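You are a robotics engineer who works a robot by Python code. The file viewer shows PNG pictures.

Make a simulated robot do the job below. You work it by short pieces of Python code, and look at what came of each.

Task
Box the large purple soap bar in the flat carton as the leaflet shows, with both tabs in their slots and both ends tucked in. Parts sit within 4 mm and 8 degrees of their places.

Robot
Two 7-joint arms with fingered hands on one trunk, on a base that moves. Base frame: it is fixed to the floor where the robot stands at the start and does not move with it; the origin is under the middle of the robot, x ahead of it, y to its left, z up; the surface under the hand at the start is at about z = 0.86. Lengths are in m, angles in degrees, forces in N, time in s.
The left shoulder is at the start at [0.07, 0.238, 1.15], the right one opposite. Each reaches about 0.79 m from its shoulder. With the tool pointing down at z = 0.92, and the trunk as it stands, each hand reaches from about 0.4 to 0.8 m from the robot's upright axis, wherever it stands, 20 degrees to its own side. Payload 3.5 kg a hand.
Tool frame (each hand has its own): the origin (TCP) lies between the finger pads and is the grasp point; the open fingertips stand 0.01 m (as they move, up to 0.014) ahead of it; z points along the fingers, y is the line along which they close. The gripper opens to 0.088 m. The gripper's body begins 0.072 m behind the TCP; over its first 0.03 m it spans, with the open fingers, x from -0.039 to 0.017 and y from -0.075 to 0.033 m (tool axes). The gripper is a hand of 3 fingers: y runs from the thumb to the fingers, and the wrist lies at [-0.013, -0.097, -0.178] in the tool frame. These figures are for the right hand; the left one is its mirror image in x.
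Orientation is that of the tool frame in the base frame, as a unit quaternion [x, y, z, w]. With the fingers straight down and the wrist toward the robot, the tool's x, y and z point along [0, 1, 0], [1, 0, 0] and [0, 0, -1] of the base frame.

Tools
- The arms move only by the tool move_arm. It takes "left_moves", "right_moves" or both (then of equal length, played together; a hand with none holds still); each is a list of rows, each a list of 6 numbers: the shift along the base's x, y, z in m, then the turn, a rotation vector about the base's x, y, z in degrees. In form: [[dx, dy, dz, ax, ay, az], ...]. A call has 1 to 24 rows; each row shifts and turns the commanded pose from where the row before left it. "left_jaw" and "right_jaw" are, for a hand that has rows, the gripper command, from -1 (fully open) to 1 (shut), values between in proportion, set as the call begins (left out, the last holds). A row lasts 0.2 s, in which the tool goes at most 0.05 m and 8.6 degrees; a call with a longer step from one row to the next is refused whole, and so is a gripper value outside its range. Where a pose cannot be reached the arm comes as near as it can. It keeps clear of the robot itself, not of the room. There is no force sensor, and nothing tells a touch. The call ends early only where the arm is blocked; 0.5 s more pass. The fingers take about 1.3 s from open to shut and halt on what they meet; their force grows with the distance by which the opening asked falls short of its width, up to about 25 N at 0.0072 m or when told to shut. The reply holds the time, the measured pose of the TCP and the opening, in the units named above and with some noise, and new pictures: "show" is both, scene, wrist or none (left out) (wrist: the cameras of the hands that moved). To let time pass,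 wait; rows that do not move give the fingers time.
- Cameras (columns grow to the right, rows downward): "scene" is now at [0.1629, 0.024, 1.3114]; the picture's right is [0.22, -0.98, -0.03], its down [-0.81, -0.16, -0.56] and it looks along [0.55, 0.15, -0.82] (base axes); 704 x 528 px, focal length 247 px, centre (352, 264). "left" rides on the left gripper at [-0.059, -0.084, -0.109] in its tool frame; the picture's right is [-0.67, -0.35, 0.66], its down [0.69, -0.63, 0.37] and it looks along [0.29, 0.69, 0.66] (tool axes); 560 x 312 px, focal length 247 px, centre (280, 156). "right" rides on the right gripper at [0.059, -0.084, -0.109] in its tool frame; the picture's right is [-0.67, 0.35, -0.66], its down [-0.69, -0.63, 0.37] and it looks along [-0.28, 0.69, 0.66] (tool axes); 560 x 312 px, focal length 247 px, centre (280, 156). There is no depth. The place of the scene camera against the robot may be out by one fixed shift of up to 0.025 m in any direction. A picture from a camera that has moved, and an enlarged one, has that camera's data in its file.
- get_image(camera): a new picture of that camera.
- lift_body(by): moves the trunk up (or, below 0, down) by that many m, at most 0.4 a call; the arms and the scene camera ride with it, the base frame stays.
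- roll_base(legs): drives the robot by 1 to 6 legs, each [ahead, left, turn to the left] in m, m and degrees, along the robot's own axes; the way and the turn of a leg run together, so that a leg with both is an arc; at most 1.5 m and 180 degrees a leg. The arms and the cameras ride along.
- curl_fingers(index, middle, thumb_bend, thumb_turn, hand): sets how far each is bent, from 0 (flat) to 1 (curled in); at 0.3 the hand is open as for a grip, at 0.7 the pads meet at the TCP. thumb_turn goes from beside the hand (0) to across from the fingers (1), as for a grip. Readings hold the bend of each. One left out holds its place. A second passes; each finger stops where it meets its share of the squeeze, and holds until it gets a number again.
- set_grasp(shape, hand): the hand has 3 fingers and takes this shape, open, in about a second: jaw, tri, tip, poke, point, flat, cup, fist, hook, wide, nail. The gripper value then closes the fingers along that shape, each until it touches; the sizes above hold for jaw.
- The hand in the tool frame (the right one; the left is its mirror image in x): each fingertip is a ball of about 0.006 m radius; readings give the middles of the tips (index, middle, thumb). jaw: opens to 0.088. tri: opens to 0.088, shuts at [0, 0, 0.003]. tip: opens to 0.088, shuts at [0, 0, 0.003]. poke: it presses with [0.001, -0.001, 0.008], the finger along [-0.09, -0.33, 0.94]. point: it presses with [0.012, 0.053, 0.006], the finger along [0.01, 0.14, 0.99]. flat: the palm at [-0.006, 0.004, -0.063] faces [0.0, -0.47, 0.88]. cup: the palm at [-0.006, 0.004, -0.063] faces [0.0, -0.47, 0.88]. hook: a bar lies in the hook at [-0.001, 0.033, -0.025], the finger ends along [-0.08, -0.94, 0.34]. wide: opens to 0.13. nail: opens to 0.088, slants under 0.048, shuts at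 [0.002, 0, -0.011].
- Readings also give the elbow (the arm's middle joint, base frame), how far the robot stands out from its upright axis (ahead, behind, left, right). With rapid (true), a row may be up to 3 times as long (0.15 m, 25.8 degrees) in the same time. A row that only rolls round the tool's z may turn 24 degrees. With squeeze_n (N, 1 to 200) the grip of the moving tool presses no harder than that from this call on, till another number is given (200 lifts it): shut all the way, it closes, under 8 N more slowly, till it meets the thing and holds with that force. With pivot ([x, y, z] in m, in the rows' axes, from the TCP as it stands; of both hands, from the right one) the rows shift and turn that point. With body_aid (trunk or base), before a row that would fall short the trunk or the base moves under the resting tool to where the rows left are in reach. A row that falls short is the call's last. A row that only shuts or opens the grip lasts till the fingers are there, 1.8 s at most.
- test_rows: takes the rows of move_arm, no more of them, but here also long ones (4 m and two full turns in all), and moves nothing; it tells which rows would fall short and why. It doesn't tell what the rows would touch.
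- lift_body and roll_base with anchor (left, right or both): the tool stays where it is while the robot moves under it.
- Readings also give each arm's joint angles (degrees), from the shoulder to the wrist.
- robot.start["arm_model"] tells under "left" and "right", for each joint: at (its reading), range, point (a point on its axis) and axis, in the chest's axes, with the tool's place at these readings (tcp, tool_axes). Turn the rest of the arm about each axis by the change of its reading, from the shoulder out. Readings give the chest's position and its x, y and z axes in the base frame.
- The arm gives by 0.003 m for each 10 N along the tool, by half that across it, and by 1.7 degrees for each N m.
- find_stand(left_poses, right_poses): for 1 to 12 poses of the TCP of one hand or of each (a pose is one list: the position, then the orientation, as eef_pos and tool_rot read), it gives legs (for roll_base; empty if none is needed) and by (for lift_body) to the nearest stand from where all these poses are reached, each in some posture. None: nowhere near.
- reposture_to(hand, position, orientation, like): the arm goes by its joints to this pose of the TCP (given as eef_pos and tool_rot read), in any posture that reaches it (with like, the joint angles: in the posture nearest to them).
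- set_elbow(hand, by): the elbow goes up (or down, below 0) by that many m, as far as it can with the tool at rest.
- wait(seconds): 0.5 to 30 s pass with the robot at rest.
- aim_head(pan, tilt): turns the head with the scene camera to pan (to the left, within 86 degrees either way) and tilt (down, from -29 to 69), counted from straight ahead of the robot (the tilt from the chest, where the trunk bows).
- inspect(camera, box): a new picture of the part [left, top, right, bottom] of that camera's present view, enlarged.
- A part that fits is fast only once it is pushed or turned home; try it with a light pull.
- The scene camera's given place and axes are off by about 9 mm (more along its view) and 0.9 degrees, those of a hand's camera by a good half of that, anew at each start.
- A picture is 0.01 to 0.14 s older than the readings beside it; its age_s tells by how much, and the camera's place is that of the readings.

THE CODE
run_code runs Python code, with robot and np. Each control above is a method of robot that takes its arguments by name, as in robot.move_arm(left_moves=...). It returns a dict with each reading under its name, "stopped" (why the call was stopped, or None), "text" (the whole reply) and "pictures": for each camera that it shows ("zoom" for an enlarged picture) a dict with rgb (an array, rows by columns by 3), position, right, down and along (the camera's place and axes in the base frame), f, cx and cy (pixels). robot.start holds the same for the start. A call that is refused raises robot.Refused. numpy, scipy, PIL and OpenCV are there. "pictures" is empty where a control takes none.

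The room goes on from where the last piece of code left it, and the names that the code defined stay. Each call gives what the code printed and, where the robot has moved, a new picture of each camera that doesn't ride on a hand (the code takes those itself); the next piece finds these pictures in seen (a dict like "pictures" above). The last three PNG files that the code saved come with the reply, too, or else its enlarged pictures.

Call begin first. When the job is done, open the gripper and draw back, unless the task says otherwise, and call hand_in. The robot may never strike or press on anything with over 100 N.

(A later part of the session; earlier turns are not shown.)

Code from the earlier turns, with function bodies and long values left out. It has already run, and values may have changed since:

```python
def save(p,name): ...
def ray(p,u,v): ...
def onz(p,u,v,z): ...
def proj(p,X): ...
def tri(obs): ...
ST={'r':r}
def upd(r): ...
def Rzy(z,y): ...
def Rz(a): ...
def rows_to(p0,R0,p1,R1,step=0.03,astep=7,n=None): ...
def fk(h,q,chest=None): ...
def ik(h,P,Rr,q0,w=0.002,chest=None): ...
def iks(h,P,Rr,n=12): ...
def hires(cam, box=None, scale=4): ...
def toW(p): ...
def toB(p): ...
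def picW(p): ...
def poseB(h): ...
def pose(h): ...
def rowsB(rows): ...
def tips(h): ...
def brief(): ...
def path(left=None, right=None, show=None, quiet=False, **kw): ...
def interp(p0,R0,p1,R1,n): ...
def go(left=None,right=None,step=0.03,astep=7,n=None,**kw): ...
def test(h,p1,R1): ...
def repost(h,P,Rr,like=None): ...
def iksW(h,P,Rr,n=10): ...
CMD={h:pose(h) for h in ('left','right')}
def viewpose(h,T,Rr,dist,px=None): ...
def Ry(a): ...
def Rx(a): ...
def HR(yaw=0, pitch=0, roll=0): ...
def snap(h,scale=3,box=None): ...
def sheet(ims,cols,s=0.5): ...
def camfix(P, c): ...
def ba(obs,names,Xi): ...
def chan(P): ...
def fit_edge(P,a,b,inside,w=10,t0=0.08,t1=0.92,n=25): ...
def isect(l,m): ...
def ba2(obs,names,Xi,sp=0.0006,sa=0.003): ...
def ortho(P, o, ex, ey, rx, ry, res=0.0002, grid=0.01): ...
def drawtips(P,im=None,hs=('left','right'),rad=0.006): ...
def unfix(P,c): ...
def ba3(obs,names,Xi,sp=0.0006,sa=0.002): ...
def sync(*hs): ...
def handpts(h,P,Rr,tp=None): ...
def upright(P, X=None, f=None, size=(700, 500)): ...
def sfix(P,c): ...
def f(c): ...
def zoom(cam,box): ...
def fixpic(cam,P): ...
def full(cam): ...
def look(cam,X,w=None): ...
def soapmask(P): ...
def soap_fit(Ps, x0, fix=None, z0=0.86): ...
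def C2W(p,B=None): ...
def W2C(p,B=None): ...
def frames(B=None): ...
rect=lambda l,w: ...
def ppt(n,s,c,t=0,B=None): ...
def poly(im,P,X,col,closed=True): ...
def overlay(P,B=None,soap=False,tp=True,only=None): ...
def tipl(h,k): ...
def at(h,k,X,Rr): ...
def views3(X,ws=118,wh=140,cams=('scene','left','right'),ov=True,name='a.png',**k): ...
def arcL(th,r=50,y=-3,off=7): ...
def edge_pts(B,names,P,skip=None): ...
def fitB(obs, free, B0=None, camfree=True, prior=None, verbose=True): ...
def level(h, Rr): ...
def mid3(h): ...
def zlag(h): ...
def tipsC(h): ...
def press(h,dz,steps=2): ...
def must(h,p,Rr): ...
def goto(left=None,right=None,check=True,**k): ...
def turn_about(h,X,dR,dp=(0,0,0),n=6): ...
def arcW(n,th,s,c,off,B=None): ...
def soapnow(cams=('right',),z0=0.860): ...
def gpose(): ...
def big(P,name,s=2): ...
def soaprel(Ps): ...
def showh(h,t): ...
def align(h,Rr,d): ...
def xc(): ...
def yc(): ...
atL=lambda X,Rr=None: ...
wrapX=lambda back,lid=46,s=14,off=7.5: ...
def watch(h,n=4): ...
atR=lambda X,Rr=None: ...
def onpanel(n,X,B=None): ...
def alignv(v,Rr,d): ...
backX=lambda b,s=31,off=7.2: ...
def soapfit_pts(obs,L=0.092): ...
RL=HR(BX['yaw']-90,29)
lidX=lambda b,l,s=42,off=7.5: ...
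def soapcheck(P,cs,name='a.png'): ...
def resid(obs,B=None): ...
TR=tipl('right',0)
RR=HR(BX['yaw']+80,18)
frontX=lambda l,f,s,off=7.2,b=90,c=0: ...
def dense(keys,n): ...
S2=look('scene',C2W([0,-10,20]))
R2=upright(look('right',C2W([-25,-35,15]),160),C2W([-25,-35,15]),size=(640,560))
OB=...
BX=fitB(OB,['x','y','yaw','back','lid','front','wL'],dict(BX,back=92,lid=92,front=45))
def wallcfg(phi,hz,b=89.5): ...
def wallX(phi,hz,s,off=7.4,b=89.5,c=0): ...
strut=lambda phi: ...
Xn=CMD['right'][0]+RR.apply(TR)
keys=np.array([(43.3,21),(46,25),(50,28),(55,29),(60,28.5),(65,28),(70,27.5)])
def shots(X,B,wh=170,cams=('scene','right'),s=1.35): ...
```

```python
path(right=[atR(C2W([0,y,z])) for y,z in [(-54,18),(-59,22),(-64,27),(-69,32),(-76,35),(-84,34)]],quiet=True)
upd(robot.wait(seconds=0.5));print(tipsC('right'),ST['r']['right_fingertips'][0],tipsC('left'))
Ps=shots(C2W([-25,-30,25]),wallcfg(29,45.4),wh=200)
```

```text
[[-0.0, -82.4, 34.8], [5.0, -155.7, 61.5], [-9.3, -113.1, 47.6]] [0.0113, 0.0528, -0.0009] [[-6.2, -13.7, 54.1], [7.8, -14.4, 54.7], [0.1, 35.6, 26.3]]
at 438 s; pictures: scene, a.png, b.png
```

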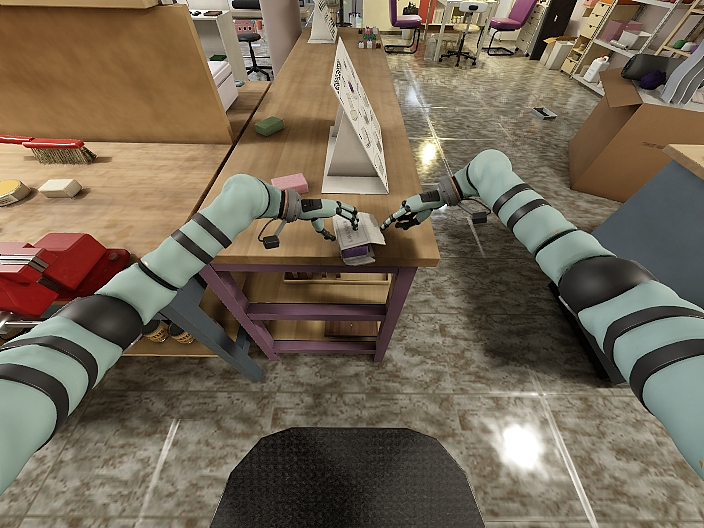

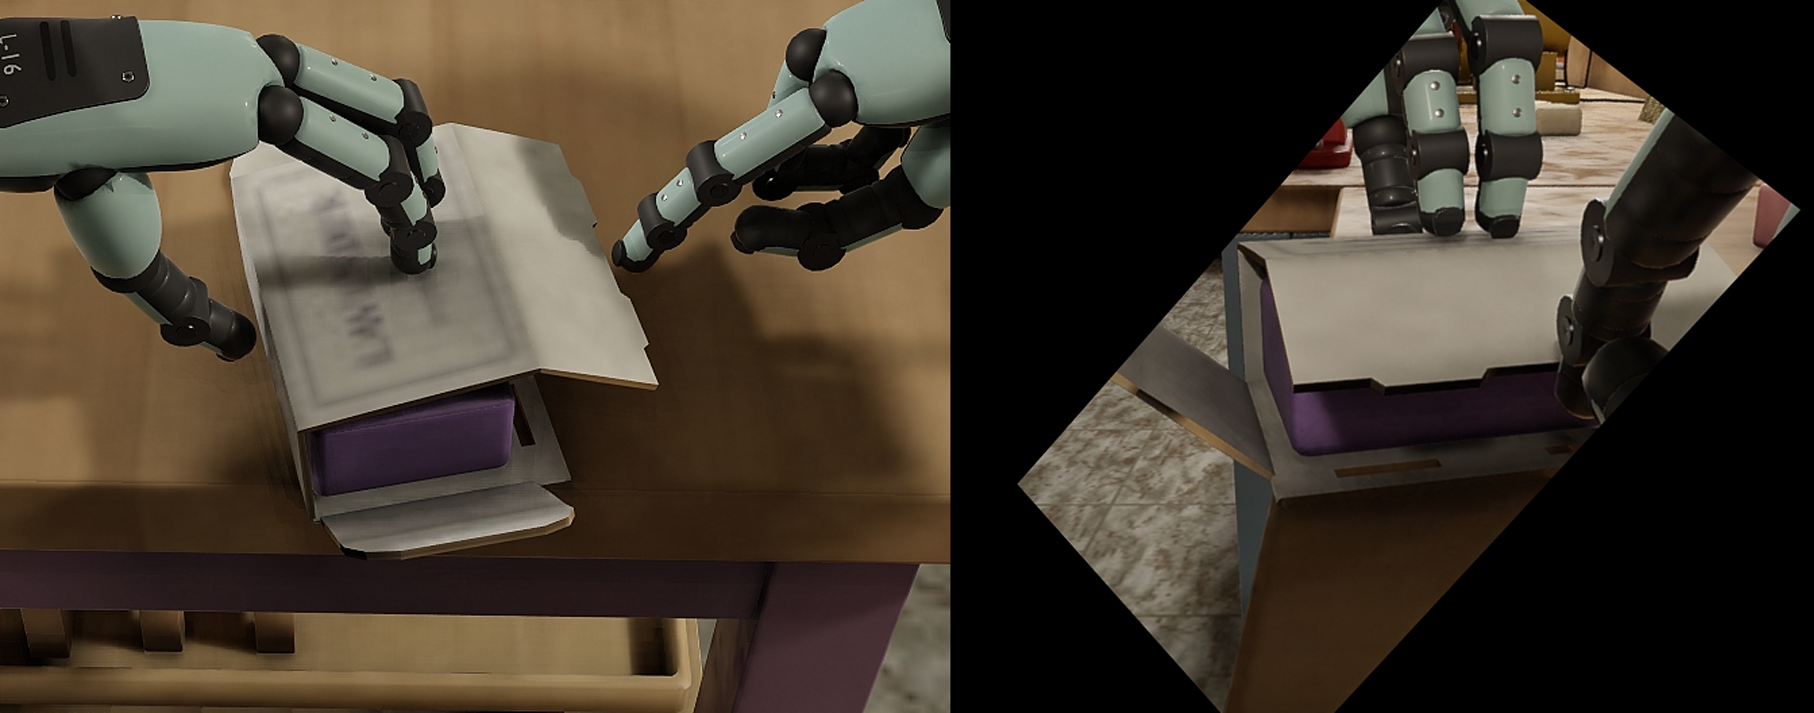

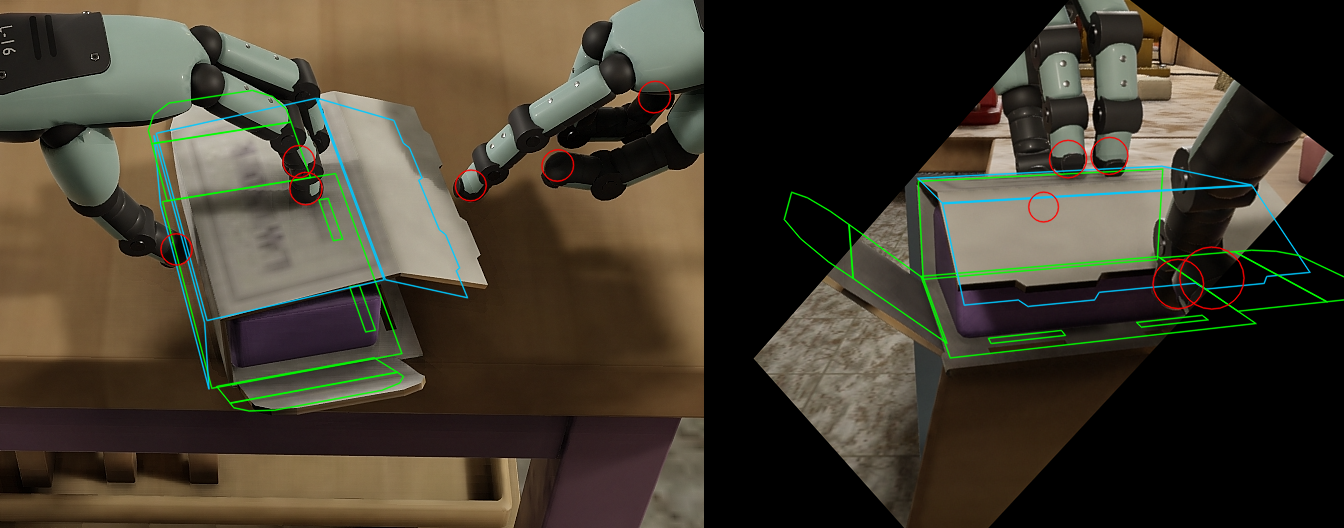

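```python
OB=[(Ps['scene'],1.35,[('base',-42,-50.7,1,570,480),('lid',0,50,-1,232,178),('lid',0,-50,-1,298,432),('lid',65.7,-50,-1,542,369),('lid',65.7,50,-1,451,123),('front',38,-50,-1,658,385),('front',38,50,-1,558,144),('tL',24,19,1,402,550),('tL',24,-19,1,544,527),('wL',0,-31,1,532,482)]),
(Ps['right'],1.35,[('base',-42,-50.7,1,1279-950.4,499),('front',38,-50,-1,1294-950.4,384),('front',40.4,-34,-1,1385-950.4,387),('front',40.4,-16,-1,1480-950.4,380),('base',-35.2,-37,1,1339-950.4,477),('base',-35.2,-13,1,1443-950.4,466)])]
BX=fitB(OB,['x','y','yaw','back','lid','front','wL'],dict(BX,back=88,lid=85,front=30))
def report():
    print('left on lid',[onpanel('lid',t).tolist() for t in tips('left')[:2]],'thumb on back',onpanel('back',tips('left')[2]),'right on front',onpanel('front',tips('right')[0]))
    print('L',tipsC('left'),'R',tipsC('right')[0],'hinge',W2C(ppt('front',0,0,0)).round(1),'edge',W2C(ppt('front',38,0,0)).round(1),'tab',W2C(ppt('front',40.4,0,0)).round(1))
report();print(ST['r']['left_fingertips'],zlag('left'))
```

```text
{'x': -0.0128, 'y': -0.024, 'yaw': 13.5, 'back': 85.7, 'lid': 85.9, 'front': 31.9, 'wR': 0.0, 'tR': 0.0, 'wL': 41.8, 'tL': -0.7} cam [ 0.   0.1  0.  -0.  -0.1 -0.2] rms 0.85 max 3.0
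left on lid [[42.8, -4.8, -8.1], [43.4, 9.2, -8.5]] thumb on back [26.   0.9 -9.2] right on front [47.   2.2 -4.4]
L [[-4.8, -5.3, 54.1], [9.2, -5.8, 54.7], [0.9, 44.1, 26.3]] R [2.2, -73.9, 34.8] hinge [ -0.  -29.1  49.5] edge [ -0.  -63.9  34.3] tab [ -0.  -66.1  33.4]
[[-0.0051, 0.0282, 0.0028], [0.0089, 0.0288, 0.0025], [0.0001, -0.0285, 0.0032]] [0.6 0.5 1.2]
at 438 s; pictures: none, as the robot has not moved
```

```python
def edgeX(phi,hy,hz,off=8,dl=10,c=0):
    p=np.radians(phi);d=np.radians(dl)
    return C2W([c,hy-38*np.cos(p)-off*np.cos(d),max(9.5,hz-38*np.sin(p)-off*np.sin(d))])
goto(right=atR(edgeX(23.5,-29.1,49.5,off=11)),step=0.004)
keys=np.array([(23.5,-29.1,49.5,0),(32,-30.5,49,.4),(42,-32,48,.8),(52,-32.5,47,1),(64,-32.5,47,1),(76,-32.5,47,1)])
D=dense(keys,18);pl=CMD['left'][0].copy()
path(right=[atR(edgeX(p,hy,hz)) for p,hy,hz,u in D],left=[(pl+u*(-0.0045*yc()+[0,0,-0.001]),RL) for p,hy,hz,u in D])
report();print(ST['r']['right_fingertips'][0])
Ps=shots(C2W([-25,-30,20]),wallcfg(76,47),wh=170)
```

```text
left err mm [-1.6  1.6  2.2] deg 0.4
right err mm [ 0.9 -2.2 -0.8] deg 0.6
left on lid [[45.7, -6.6, -7.7], [46.1, 9.1, -6.9]] thumb on back [24.9 -1.6 -8.5] right on front [39.9 -0.7 29.3]
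L [[-6.6, -8.2, 54.2], [9.1, -8.7, 53.5], [-1.6, 43.4, 25.2]] R [-0.7, -54.0, 6.7] hinge [ -0.  -29.1  49.5] edge [ -0.  -63.9  34.3] tab [ -0.  -66.1  33.4]
[0.0125, 0.0502, 0.0001]
at 444 s; pictures: scene, a.png, b.png
```

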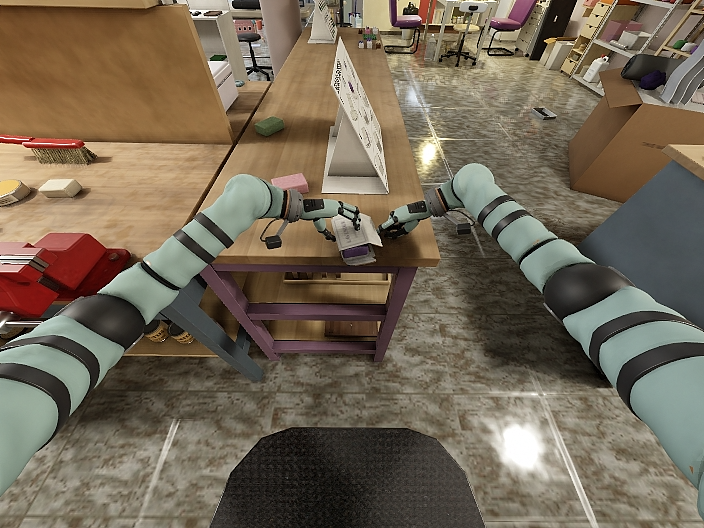

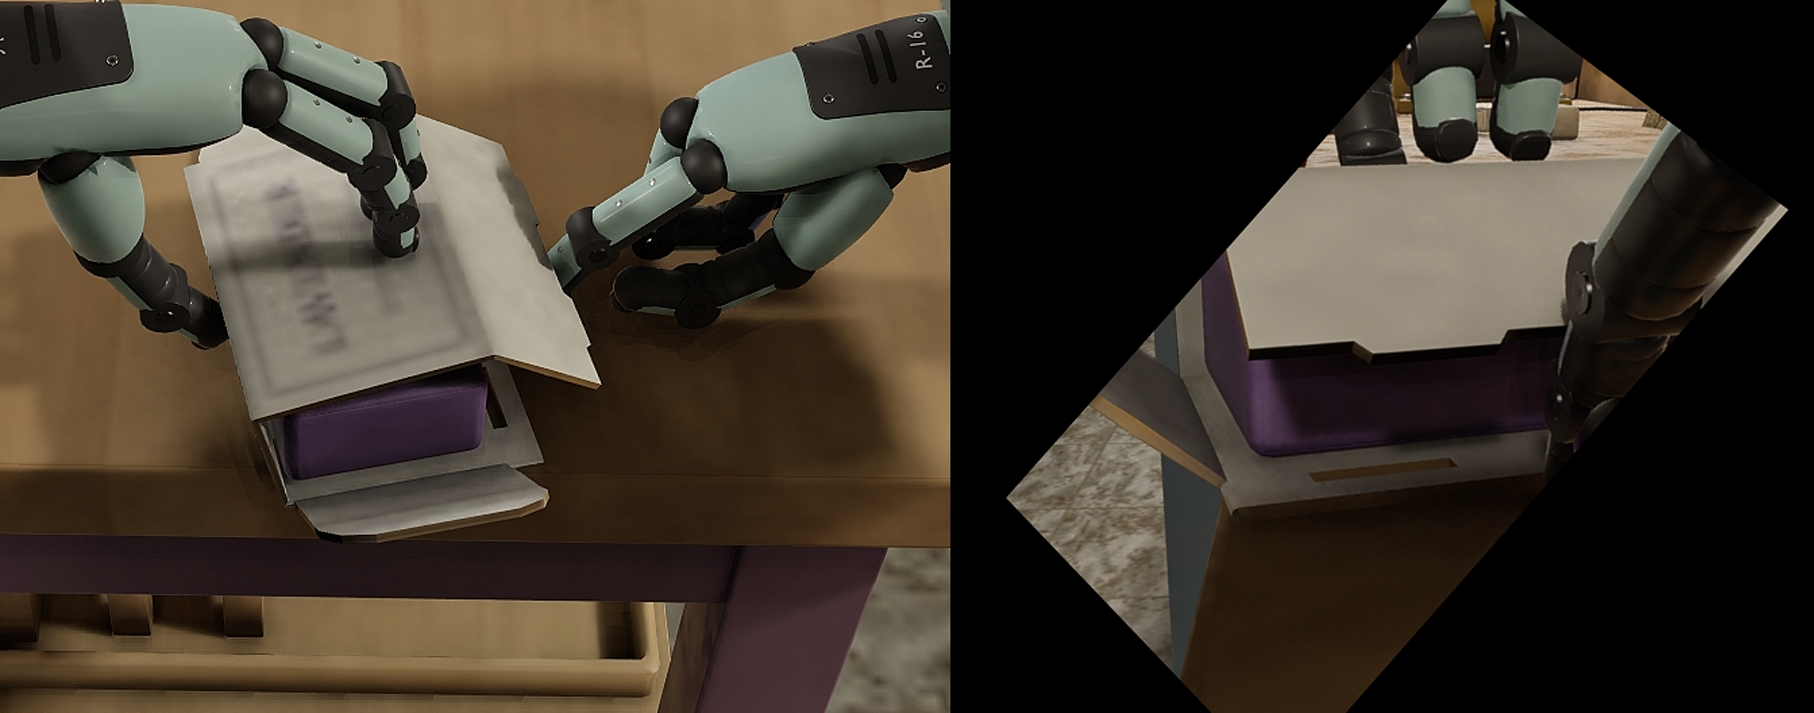

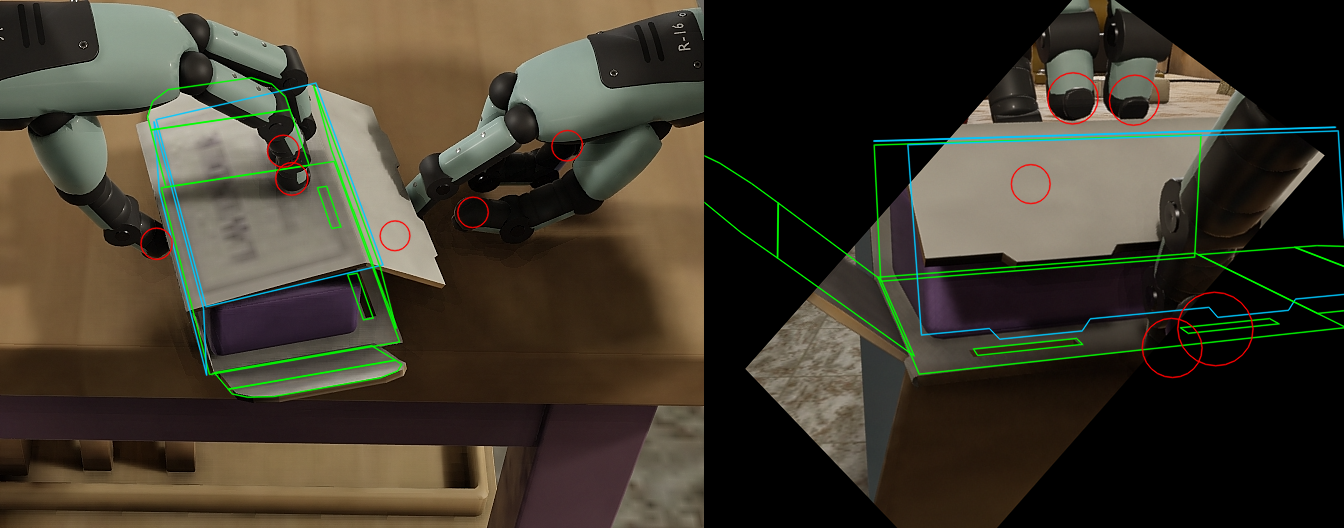

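```python
go(right=(CMD['right'][0]-0.035*yc()+[0,0,0.004],None),step=0.005,quiet=True)
RR=HR(BX['yaw']+80,-15)
t0=atR(C2W([0,-85,30]));showh('right',t0);goto(right=t0,step=0.012,astep=5)
print(ST['r']['left_fingertips'],zlag('left'))
Ps=shots(C2W([-25,-30,25]),BX,wh=220)
```

```text
{'idx': [1.0, -86.0, 29.0], 'mid': [12.0, -133.0, 91.0], 'thb': [-6.0, -105.0, 58.0], 'cam': [-64.0, -179.0, 170.0], 'wrist': [7.0, -187.0, 240.0], 'b1': [33.0, -193.0, 149.0], 'b2': [-22.0, -183.0, 149.0]}
[[-0.0051, 0.0282, 0.0028], [0.0099, 0.0266, 0.0039], [0.0002, -0.029, 0.0014]] [-0.6 -0.5  0.5]
at 449 s; pictures: scene, a.png, b.png
```

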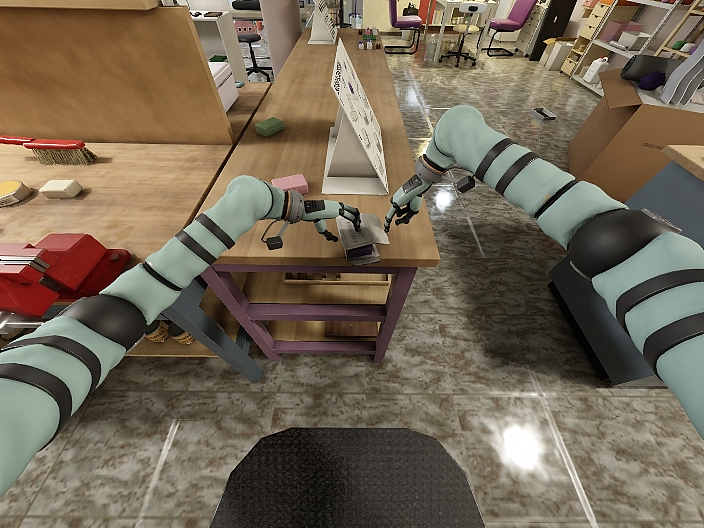

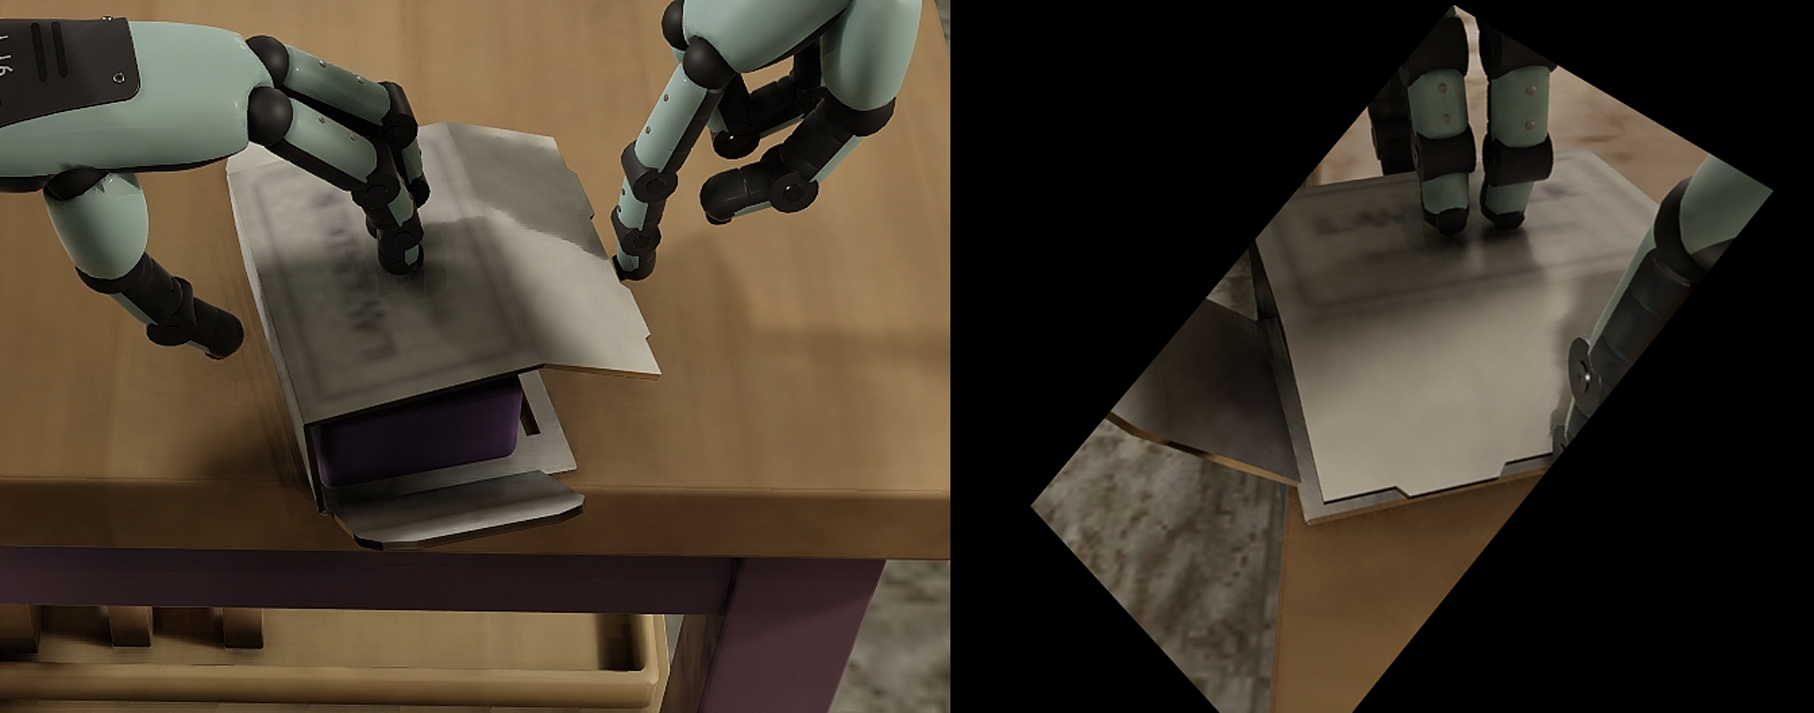

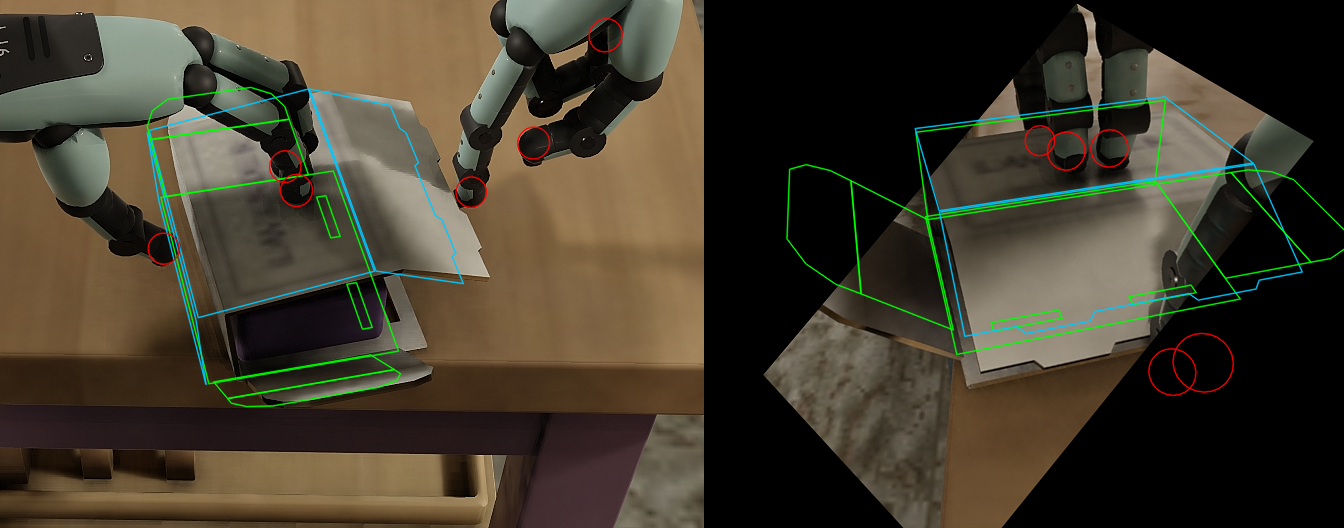

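```python
OB=[(Ps['scene'],1.35,[('base',-42,-50.7,1,577,468),('lid',0,50,-1,227,176),('lid',0,-50,-1,303,425),('lid',65.7,-50,-1,544,364),('lid',65.7,50,-1,447,122),('front',38,-50,-1,661,375),('front',38,50,-1,554,137),('tL',24,19,1,413,540),('tL',24,-19,1,555,517),('wL',0,-31,1,541,471)]),
(Ps['right'],1.35,[('base',-42,-50.7,1,1307-950.4,521),('front',38,-50,-1,1323-950.4,501),('front',40.4,-34,-1,1410-950.4,496),('front',40.4,-16,-1,1498-950.4,476)])]
BX=fitB(OB,['x','y','yaw','back','lid','front','wL'],dict(BX,y=BX['y']-0.009));report()
big(np.hstack([overlay(Ps[c]) for c in Ps]),'a.png',1)
```

```text
{'x': -0.0097, 'y': -0.0351, 'yaw': 14.3, 'back': 83.1, 'lid': 90.5, 'front': 27.1, 'wR': 0.0, 'tR': 0.0, 'wL': 41.6, 'tL': -0.7} cam [ 0.4 -0.3  0.3 -0.4  0.3  0.2] rms 1.13 max 2.5
left on lid [[37.8, -6.6, -8.5], [37.1, 8.4, -6.8]] thumb on back [ 27.   -0.1 -15.5] right on front [48.8 -0.6  1. ]
L [[-6.6, 1.1, 52.4], [8.4, 1.6, 50.7], [-0.1, 51.6, 25.9]] R [-0.6, -73.0, 29.0] hinge [  0.  -27.6  47.1] edge [ -0.  -63.1  33.7] tab [ -0.  -65.4  32.9]
at 449 s; pictures: a.png
```

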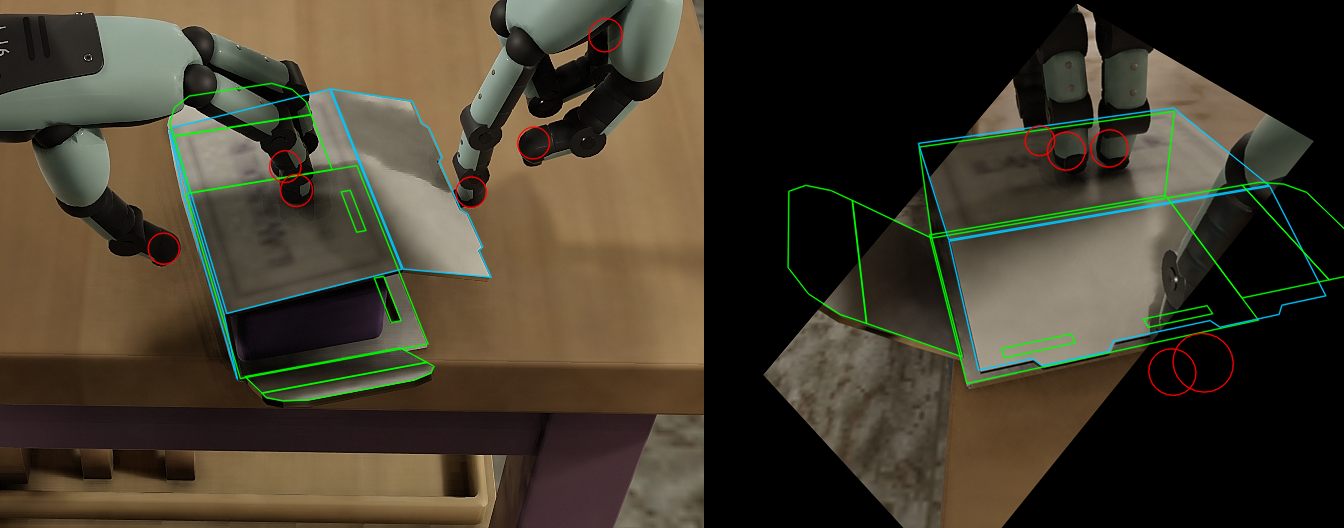

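```python
TL=np.array([0.002,0.0272,0.0031]);RL=HR(BX['yaw']-90,19)
tl=atL(C2W([0,-12.5,52.5]));showh('left',tl);sync('left')
go(left=tl,n=8);report()
Ps=shots(C2W([-25,-30,25]),dict(BX,back=90,lid=85),wh=220)
```

```text
{'idx': [-7.0, -14.0, 53.0], 'mid': [8.0, -12.0, 52.0], 'thb': [-2.0, 41.0, 36.0], 'cam': [-61.0, 129.0, 122.0], 'wrist': [11.0, 164.0, 183.0], 'b1': [37.0, 114.0, 107.0], 'b2': [-19.0, 114.0, 107.0]}
left err mm [1.6 1.8 0.3] deg 0.2
left on lid [[50.9, -5.2, -8.1], [50.9, 10.4, -7.5]] thumb on back [36.   0.2 -5.2] right on front [48.9 -0.3  0.9]
L [[-5.2, -12.0, 53.5], [10.4, -12.0, 52.9], [0.2, 42.5, 36.1]] R [-0.3, -73.0, 29.1] hinge [  0.  -27.6  47.1] edge [ -0.  -63.1  33.7] tab [ -0.  -65.4  32.9]
at 451 s; pictures: scene, a.png, b.png
```

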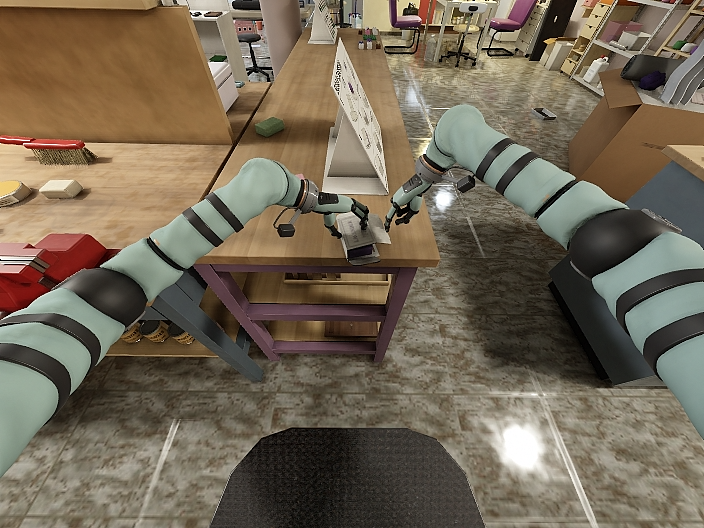

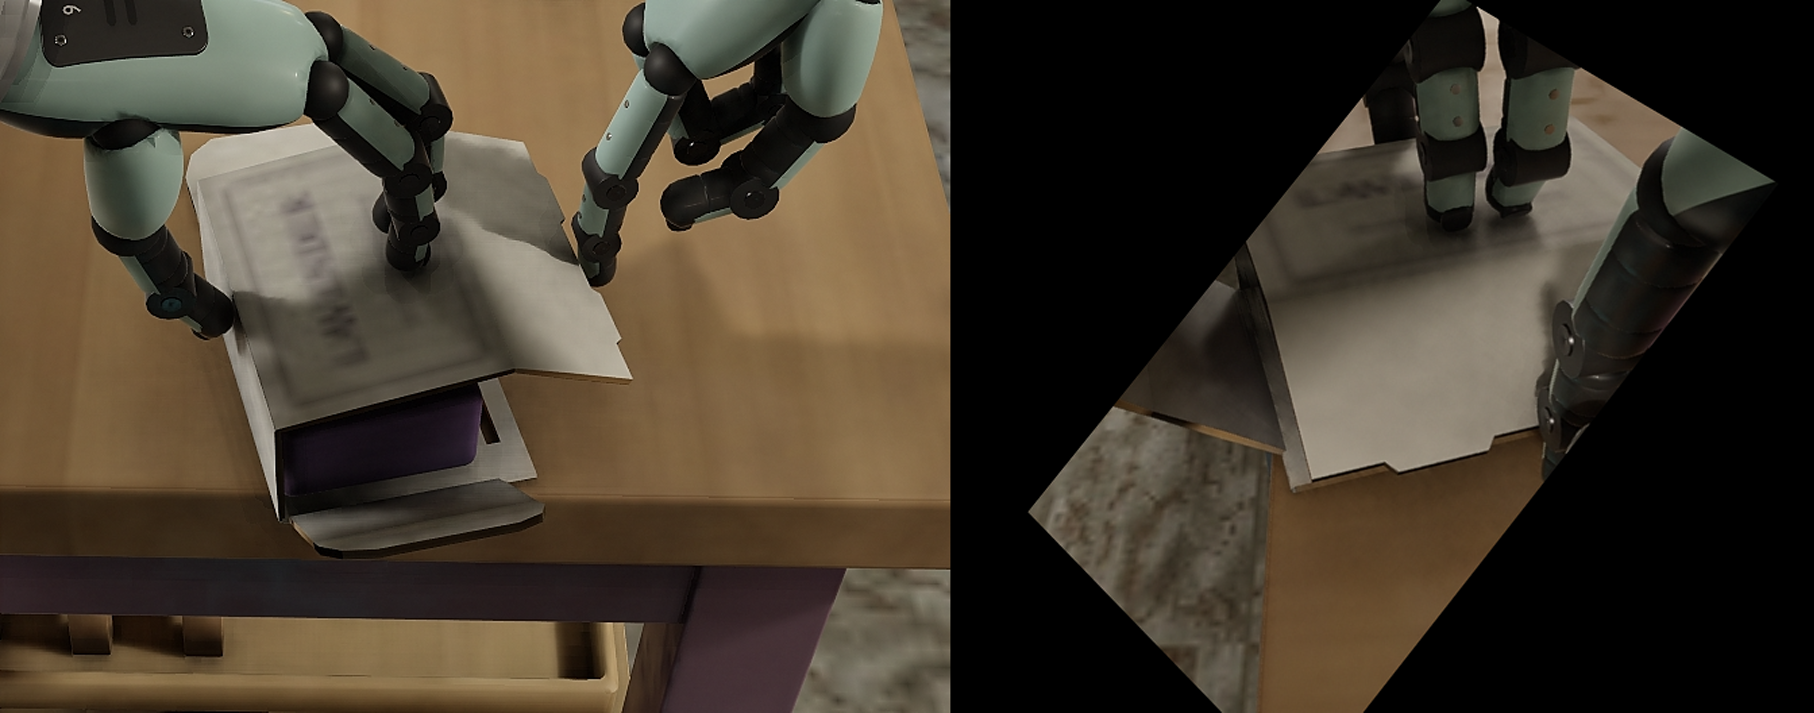

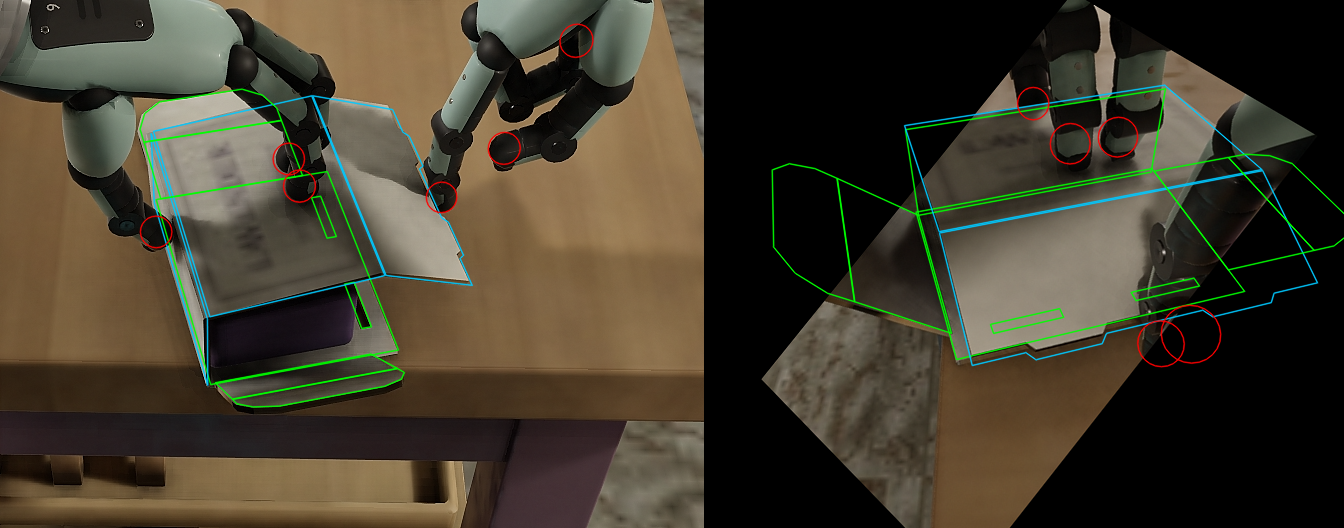

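```python
keys=np.array([(-73,29),(-72,25),(-70,20.5),(-67,16),(-63,12.5),(-58,10.5)])
path(right=[atR(C2W([0,y,z])) for y,z in dense(keys,14)]);report();print(ST['r']['right_fingertips'][0],ST['r']['left_fingertips'])
Ps=shots(C2W([-25,-30,20]),wallcfg(59,46.5,88.5),wh=200)
```

```text
left on lid [[51.3, -5.2, -8.4], [51.3, 10.4, -7.8]] thumb on back [35.6 -0.2 -6.2] right on front [42.1  1.7 23. ]
L [[-5.2, -12.4, 53.8], [10.4, -12.4, 53.2], [-0.2, 43.4, 35.6]] R [1.7, -58.9, 10.8] hinge [  0.  -27.6  47.1] edge [ -0.  -63.1  33.7] tab [ -0.  -65.4  32.9]
[0.0105, 0.0515, -0.0004] [[-0.0051, 0.0282, 0.0028], [0.0105, 0.028, 0.0033], [-0.0002, -0.0305, 0.0017]]
at 455 s; pictures: scene, a.png, b.png
```

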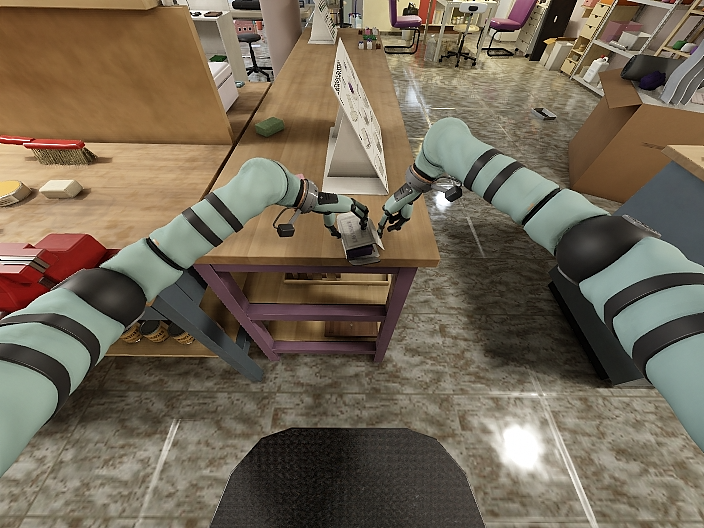

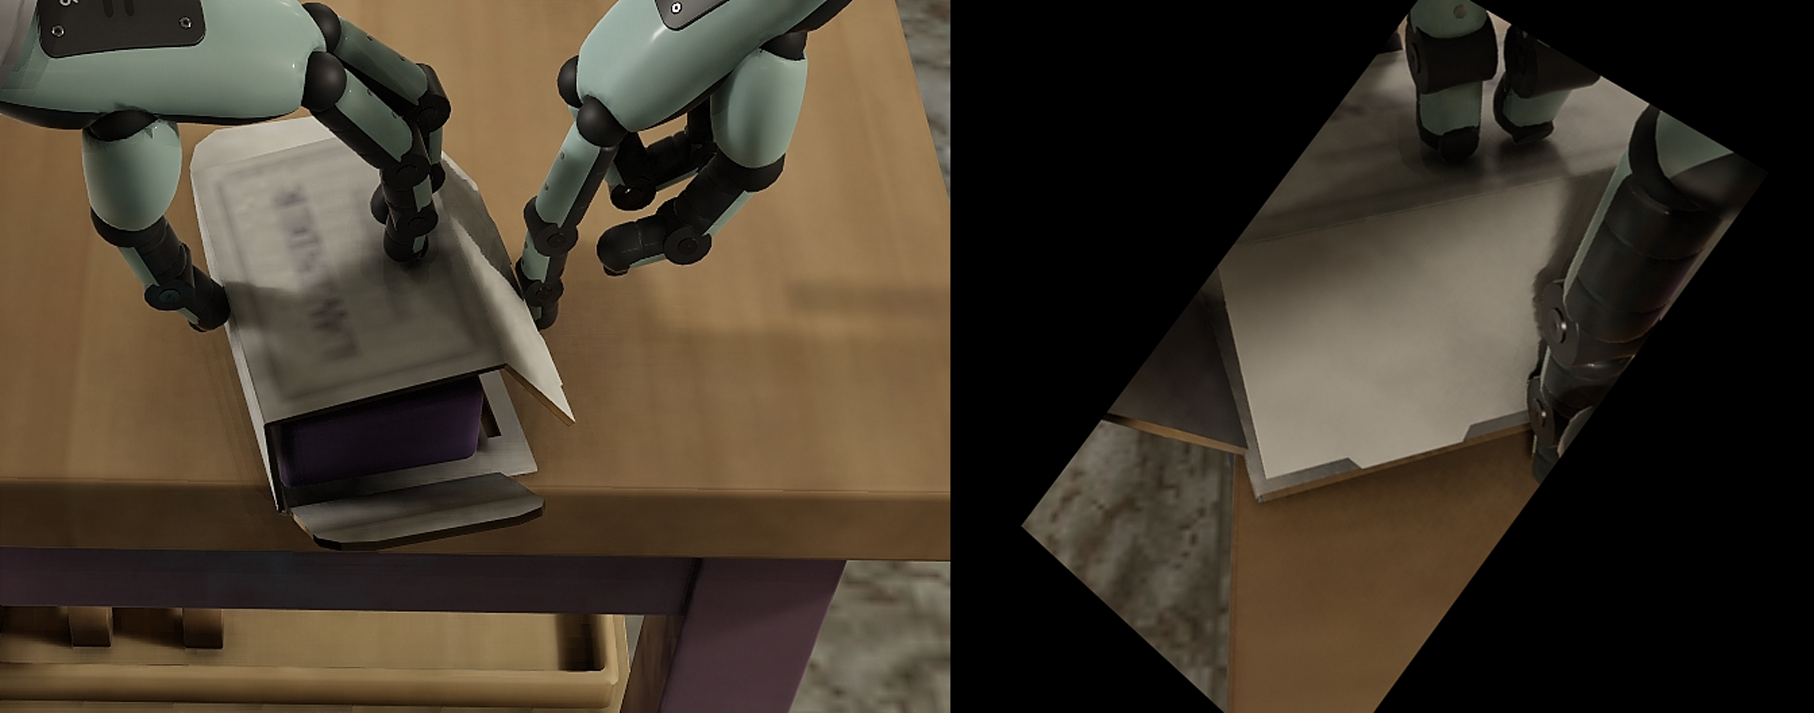

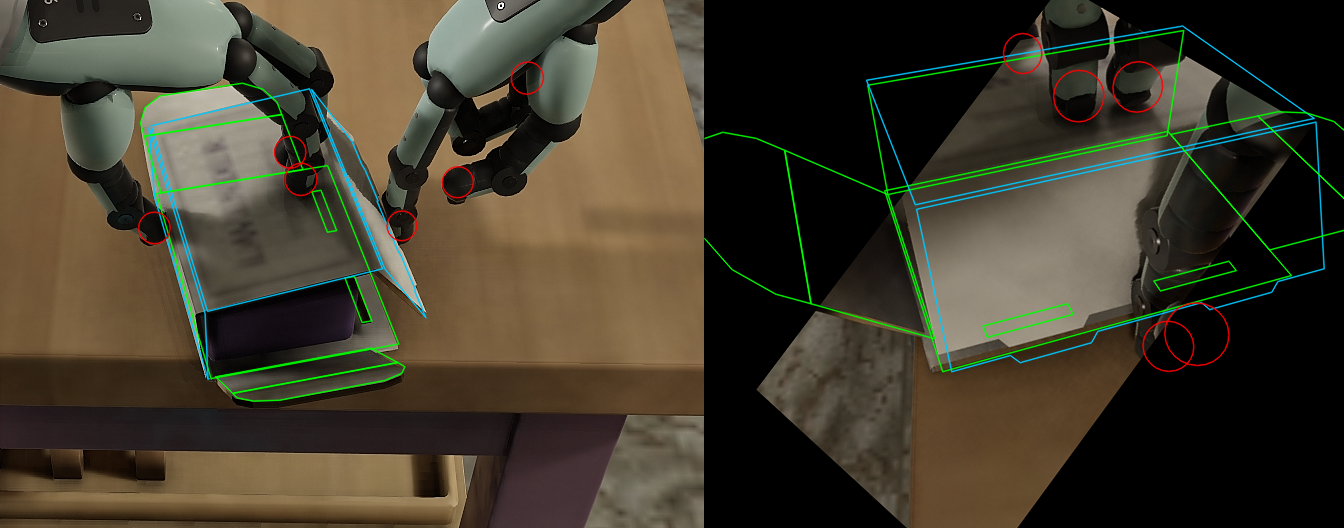

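```python
keys=np.array([(-58,10.5,0),(-52,10,.5),(-45,10,1)]);pl=CMD['left'][0].copy();D=dense(keys,10)
path(right=[atR(C2W([0,y,z])) for y,z,u in D],left=[(pl-u*0.002*yc(),RL) for y,z,u in D]);report();print(ST['r']['right_fingertips'][0],ST['r']['left_fingertips'])
Ps=shots(C2W([-25,-30,15]),wallcfg(78,46.5,87),wh=170)
```

```text
left err mm [2.7 1.7 0.4] deg 0.3
right err mm [ 1.9  0.4 -0.4] deg 0.3
left on lid [[53.2, -4.1, -8.0], [53.4, 10.0, -7.8]] thumb on back [34.2  1.3 -2.2] right on front [30.1  3.2 29.8]
L [[-4.1, -14.3, 53.7], [10.0, -14.5, 53.5], [1.3, 39.4, 34.7]] R [3.2, -45.2, 8.7] hinge [  0.  -27.6  47.1] edge [ -0.  -63.1  33.7] tab [ -0.  -65.4  32.9]
[0.0111, 0.0531, 0.0] [[-0.0051, 0.0282, 0.0028], [0.009, 0.0283, 0.003], [0.0002, -0.0287, 0.003]]
at 457 s; pictures: scene, a.png, b.png
```

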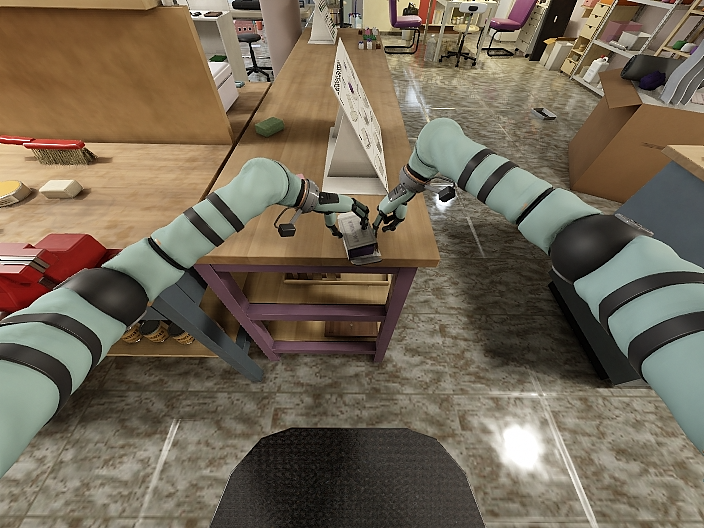

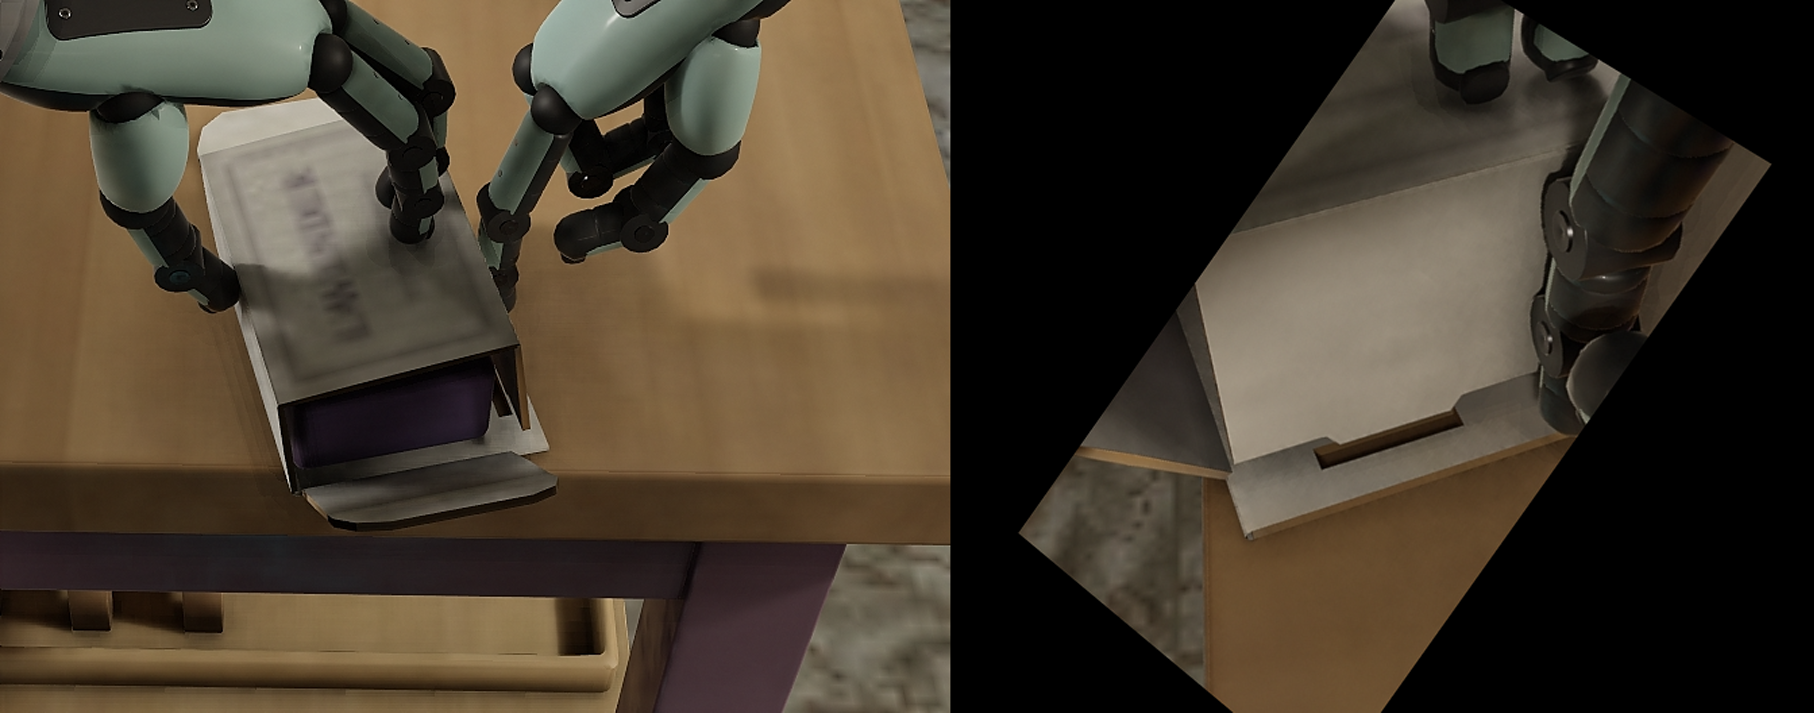

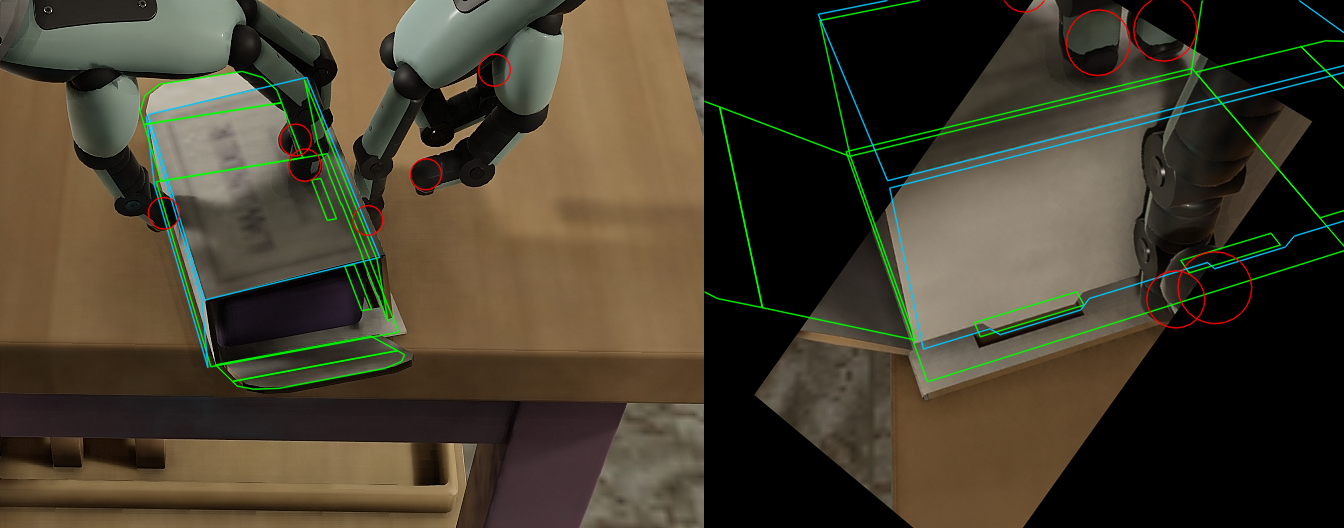

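```python
d=950.4
OB=[(Ps['scene'],1.35,[('base',-42,-50.7,1,549,449),('base',-35.2,-37,1,511,414),('lid',0,50,-1,202,156),('lid',0,-50,-1,278,406),('lid',65.7,-50,-1,517,344),('front',38,-50,-1,530,428),('tL',24,19,1,387,522),('tL',24,-19,1,529,497),('wL',0,-31,1,513,453)]),
(Ps['right'],1.35,[('base',-42,-50.7,1,1249-d,533),('base',-35.2,-37,1,1322-d,468),('base',-31.2,-37,1,1314-d,449),('base',-35.2,-13,1,1463-d,423),('front',38,-50,-1,1235-d,463),('front',40.4,-34,-1,1341-d,443),('front',40.4,-16,-1,1453-d,409)])]
BX=fitB(OB,['x','y','yaw','back','lid','front','wL'],dict(BX,y=BX['y']-0.003,back=85,lid=90,front=85));report();resid(OB)
```

```text
{'x': -0.01, 'y': -0.038, 'yaw': 14.3, 'back': 83.9, 'lid': 88.4, 'front': 86.8, 'wR': 0.0, 'tR': 0.0, 'wL': 41.9, 'tL': -0.7} cam [-0.1  0.  -0.2  0.1 -0.  -0.1] rms 0.75 max 2.1
left on lid [[50.1, -3.2, -7.2], [50.3, 10.9, -7.0]] thumb on back [34.5  2.2 -5.4] right on front [42.   4.2 -6.7]
L [[-3.2, -11.6, 53.7], [10.9, -11.7, 53.5], [2.2, 42.1, 34.7]] R [4.2, -42.5, 8.7] hinge [  0.  -28.   48.6] edge [  0.  -35.1  11.3] tab [  0.  -35.6   8.9]
('base', -42, -50.7, 1) [-1.1 -0.1]
('base', -35.2, -37, 1) [0.  2.6]
('lid', 0, 50, -1) [0.5 0.2]
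('lid', 0, -50, -1) [0.3 1. ]
('lid', 65.7, -50, -1) [-1.6  0.1]
('front', 38, -50, -1) [0.4 1.2]
('tL', 24, 19, 1) [0.4 1.1]
('tL', 24, -19, 1) [ 0.7 -0.1]
('wL', 0, -31, 1) [-2.   1.1]
('base', -42, -50.7, 1) [ 1.  -1.2]
('base', -35.2, -37, 1) [0.5 1. ]
('base', -31.2, -37, 1) [0.5 0.6]
('base', -35.2, -13, 1) [0.8 2. ]
('front', 38, -50, -1) [2. 0.]
('front', 40.4, -34, -1) [1.2 0.3]
('front', 40.4, -16, -1) [-0.4  0.7]
at 457 s; pictures: none, as the robot has not moved
```

```python
pl=CMD['left'][0].copy();pr=CMD['right'][0].copy()
go(left=(pl+[0,0,-0.004],None),right=(pr+0.0028*yc()+[0,0,0.001],None),n=5,quiet=True);report()
Ps=shots(C2W([-25,-30,10]),wallcfg(82,43.4,84),wh=140)
```

```text
left on lid [[50.2, -5.2, -5.2], [50.2, 10.0, -4.5]] thumb on back [32.5  0.3 -5.3] right on front [38.6  1.  -3.4]
L [[-5.2, -11.9, 51.7], [10.0, -11.9, 51.0], [0.3, 41.7, 32.7]] R [1.0, -38.6, 11.3] hinge [  0.  -28.   48.6] edge [  0.  -35.1  11.3] tab [  0.  -35.6   8.9]
at 458 s; pictures: scene, a.png, b.png
```

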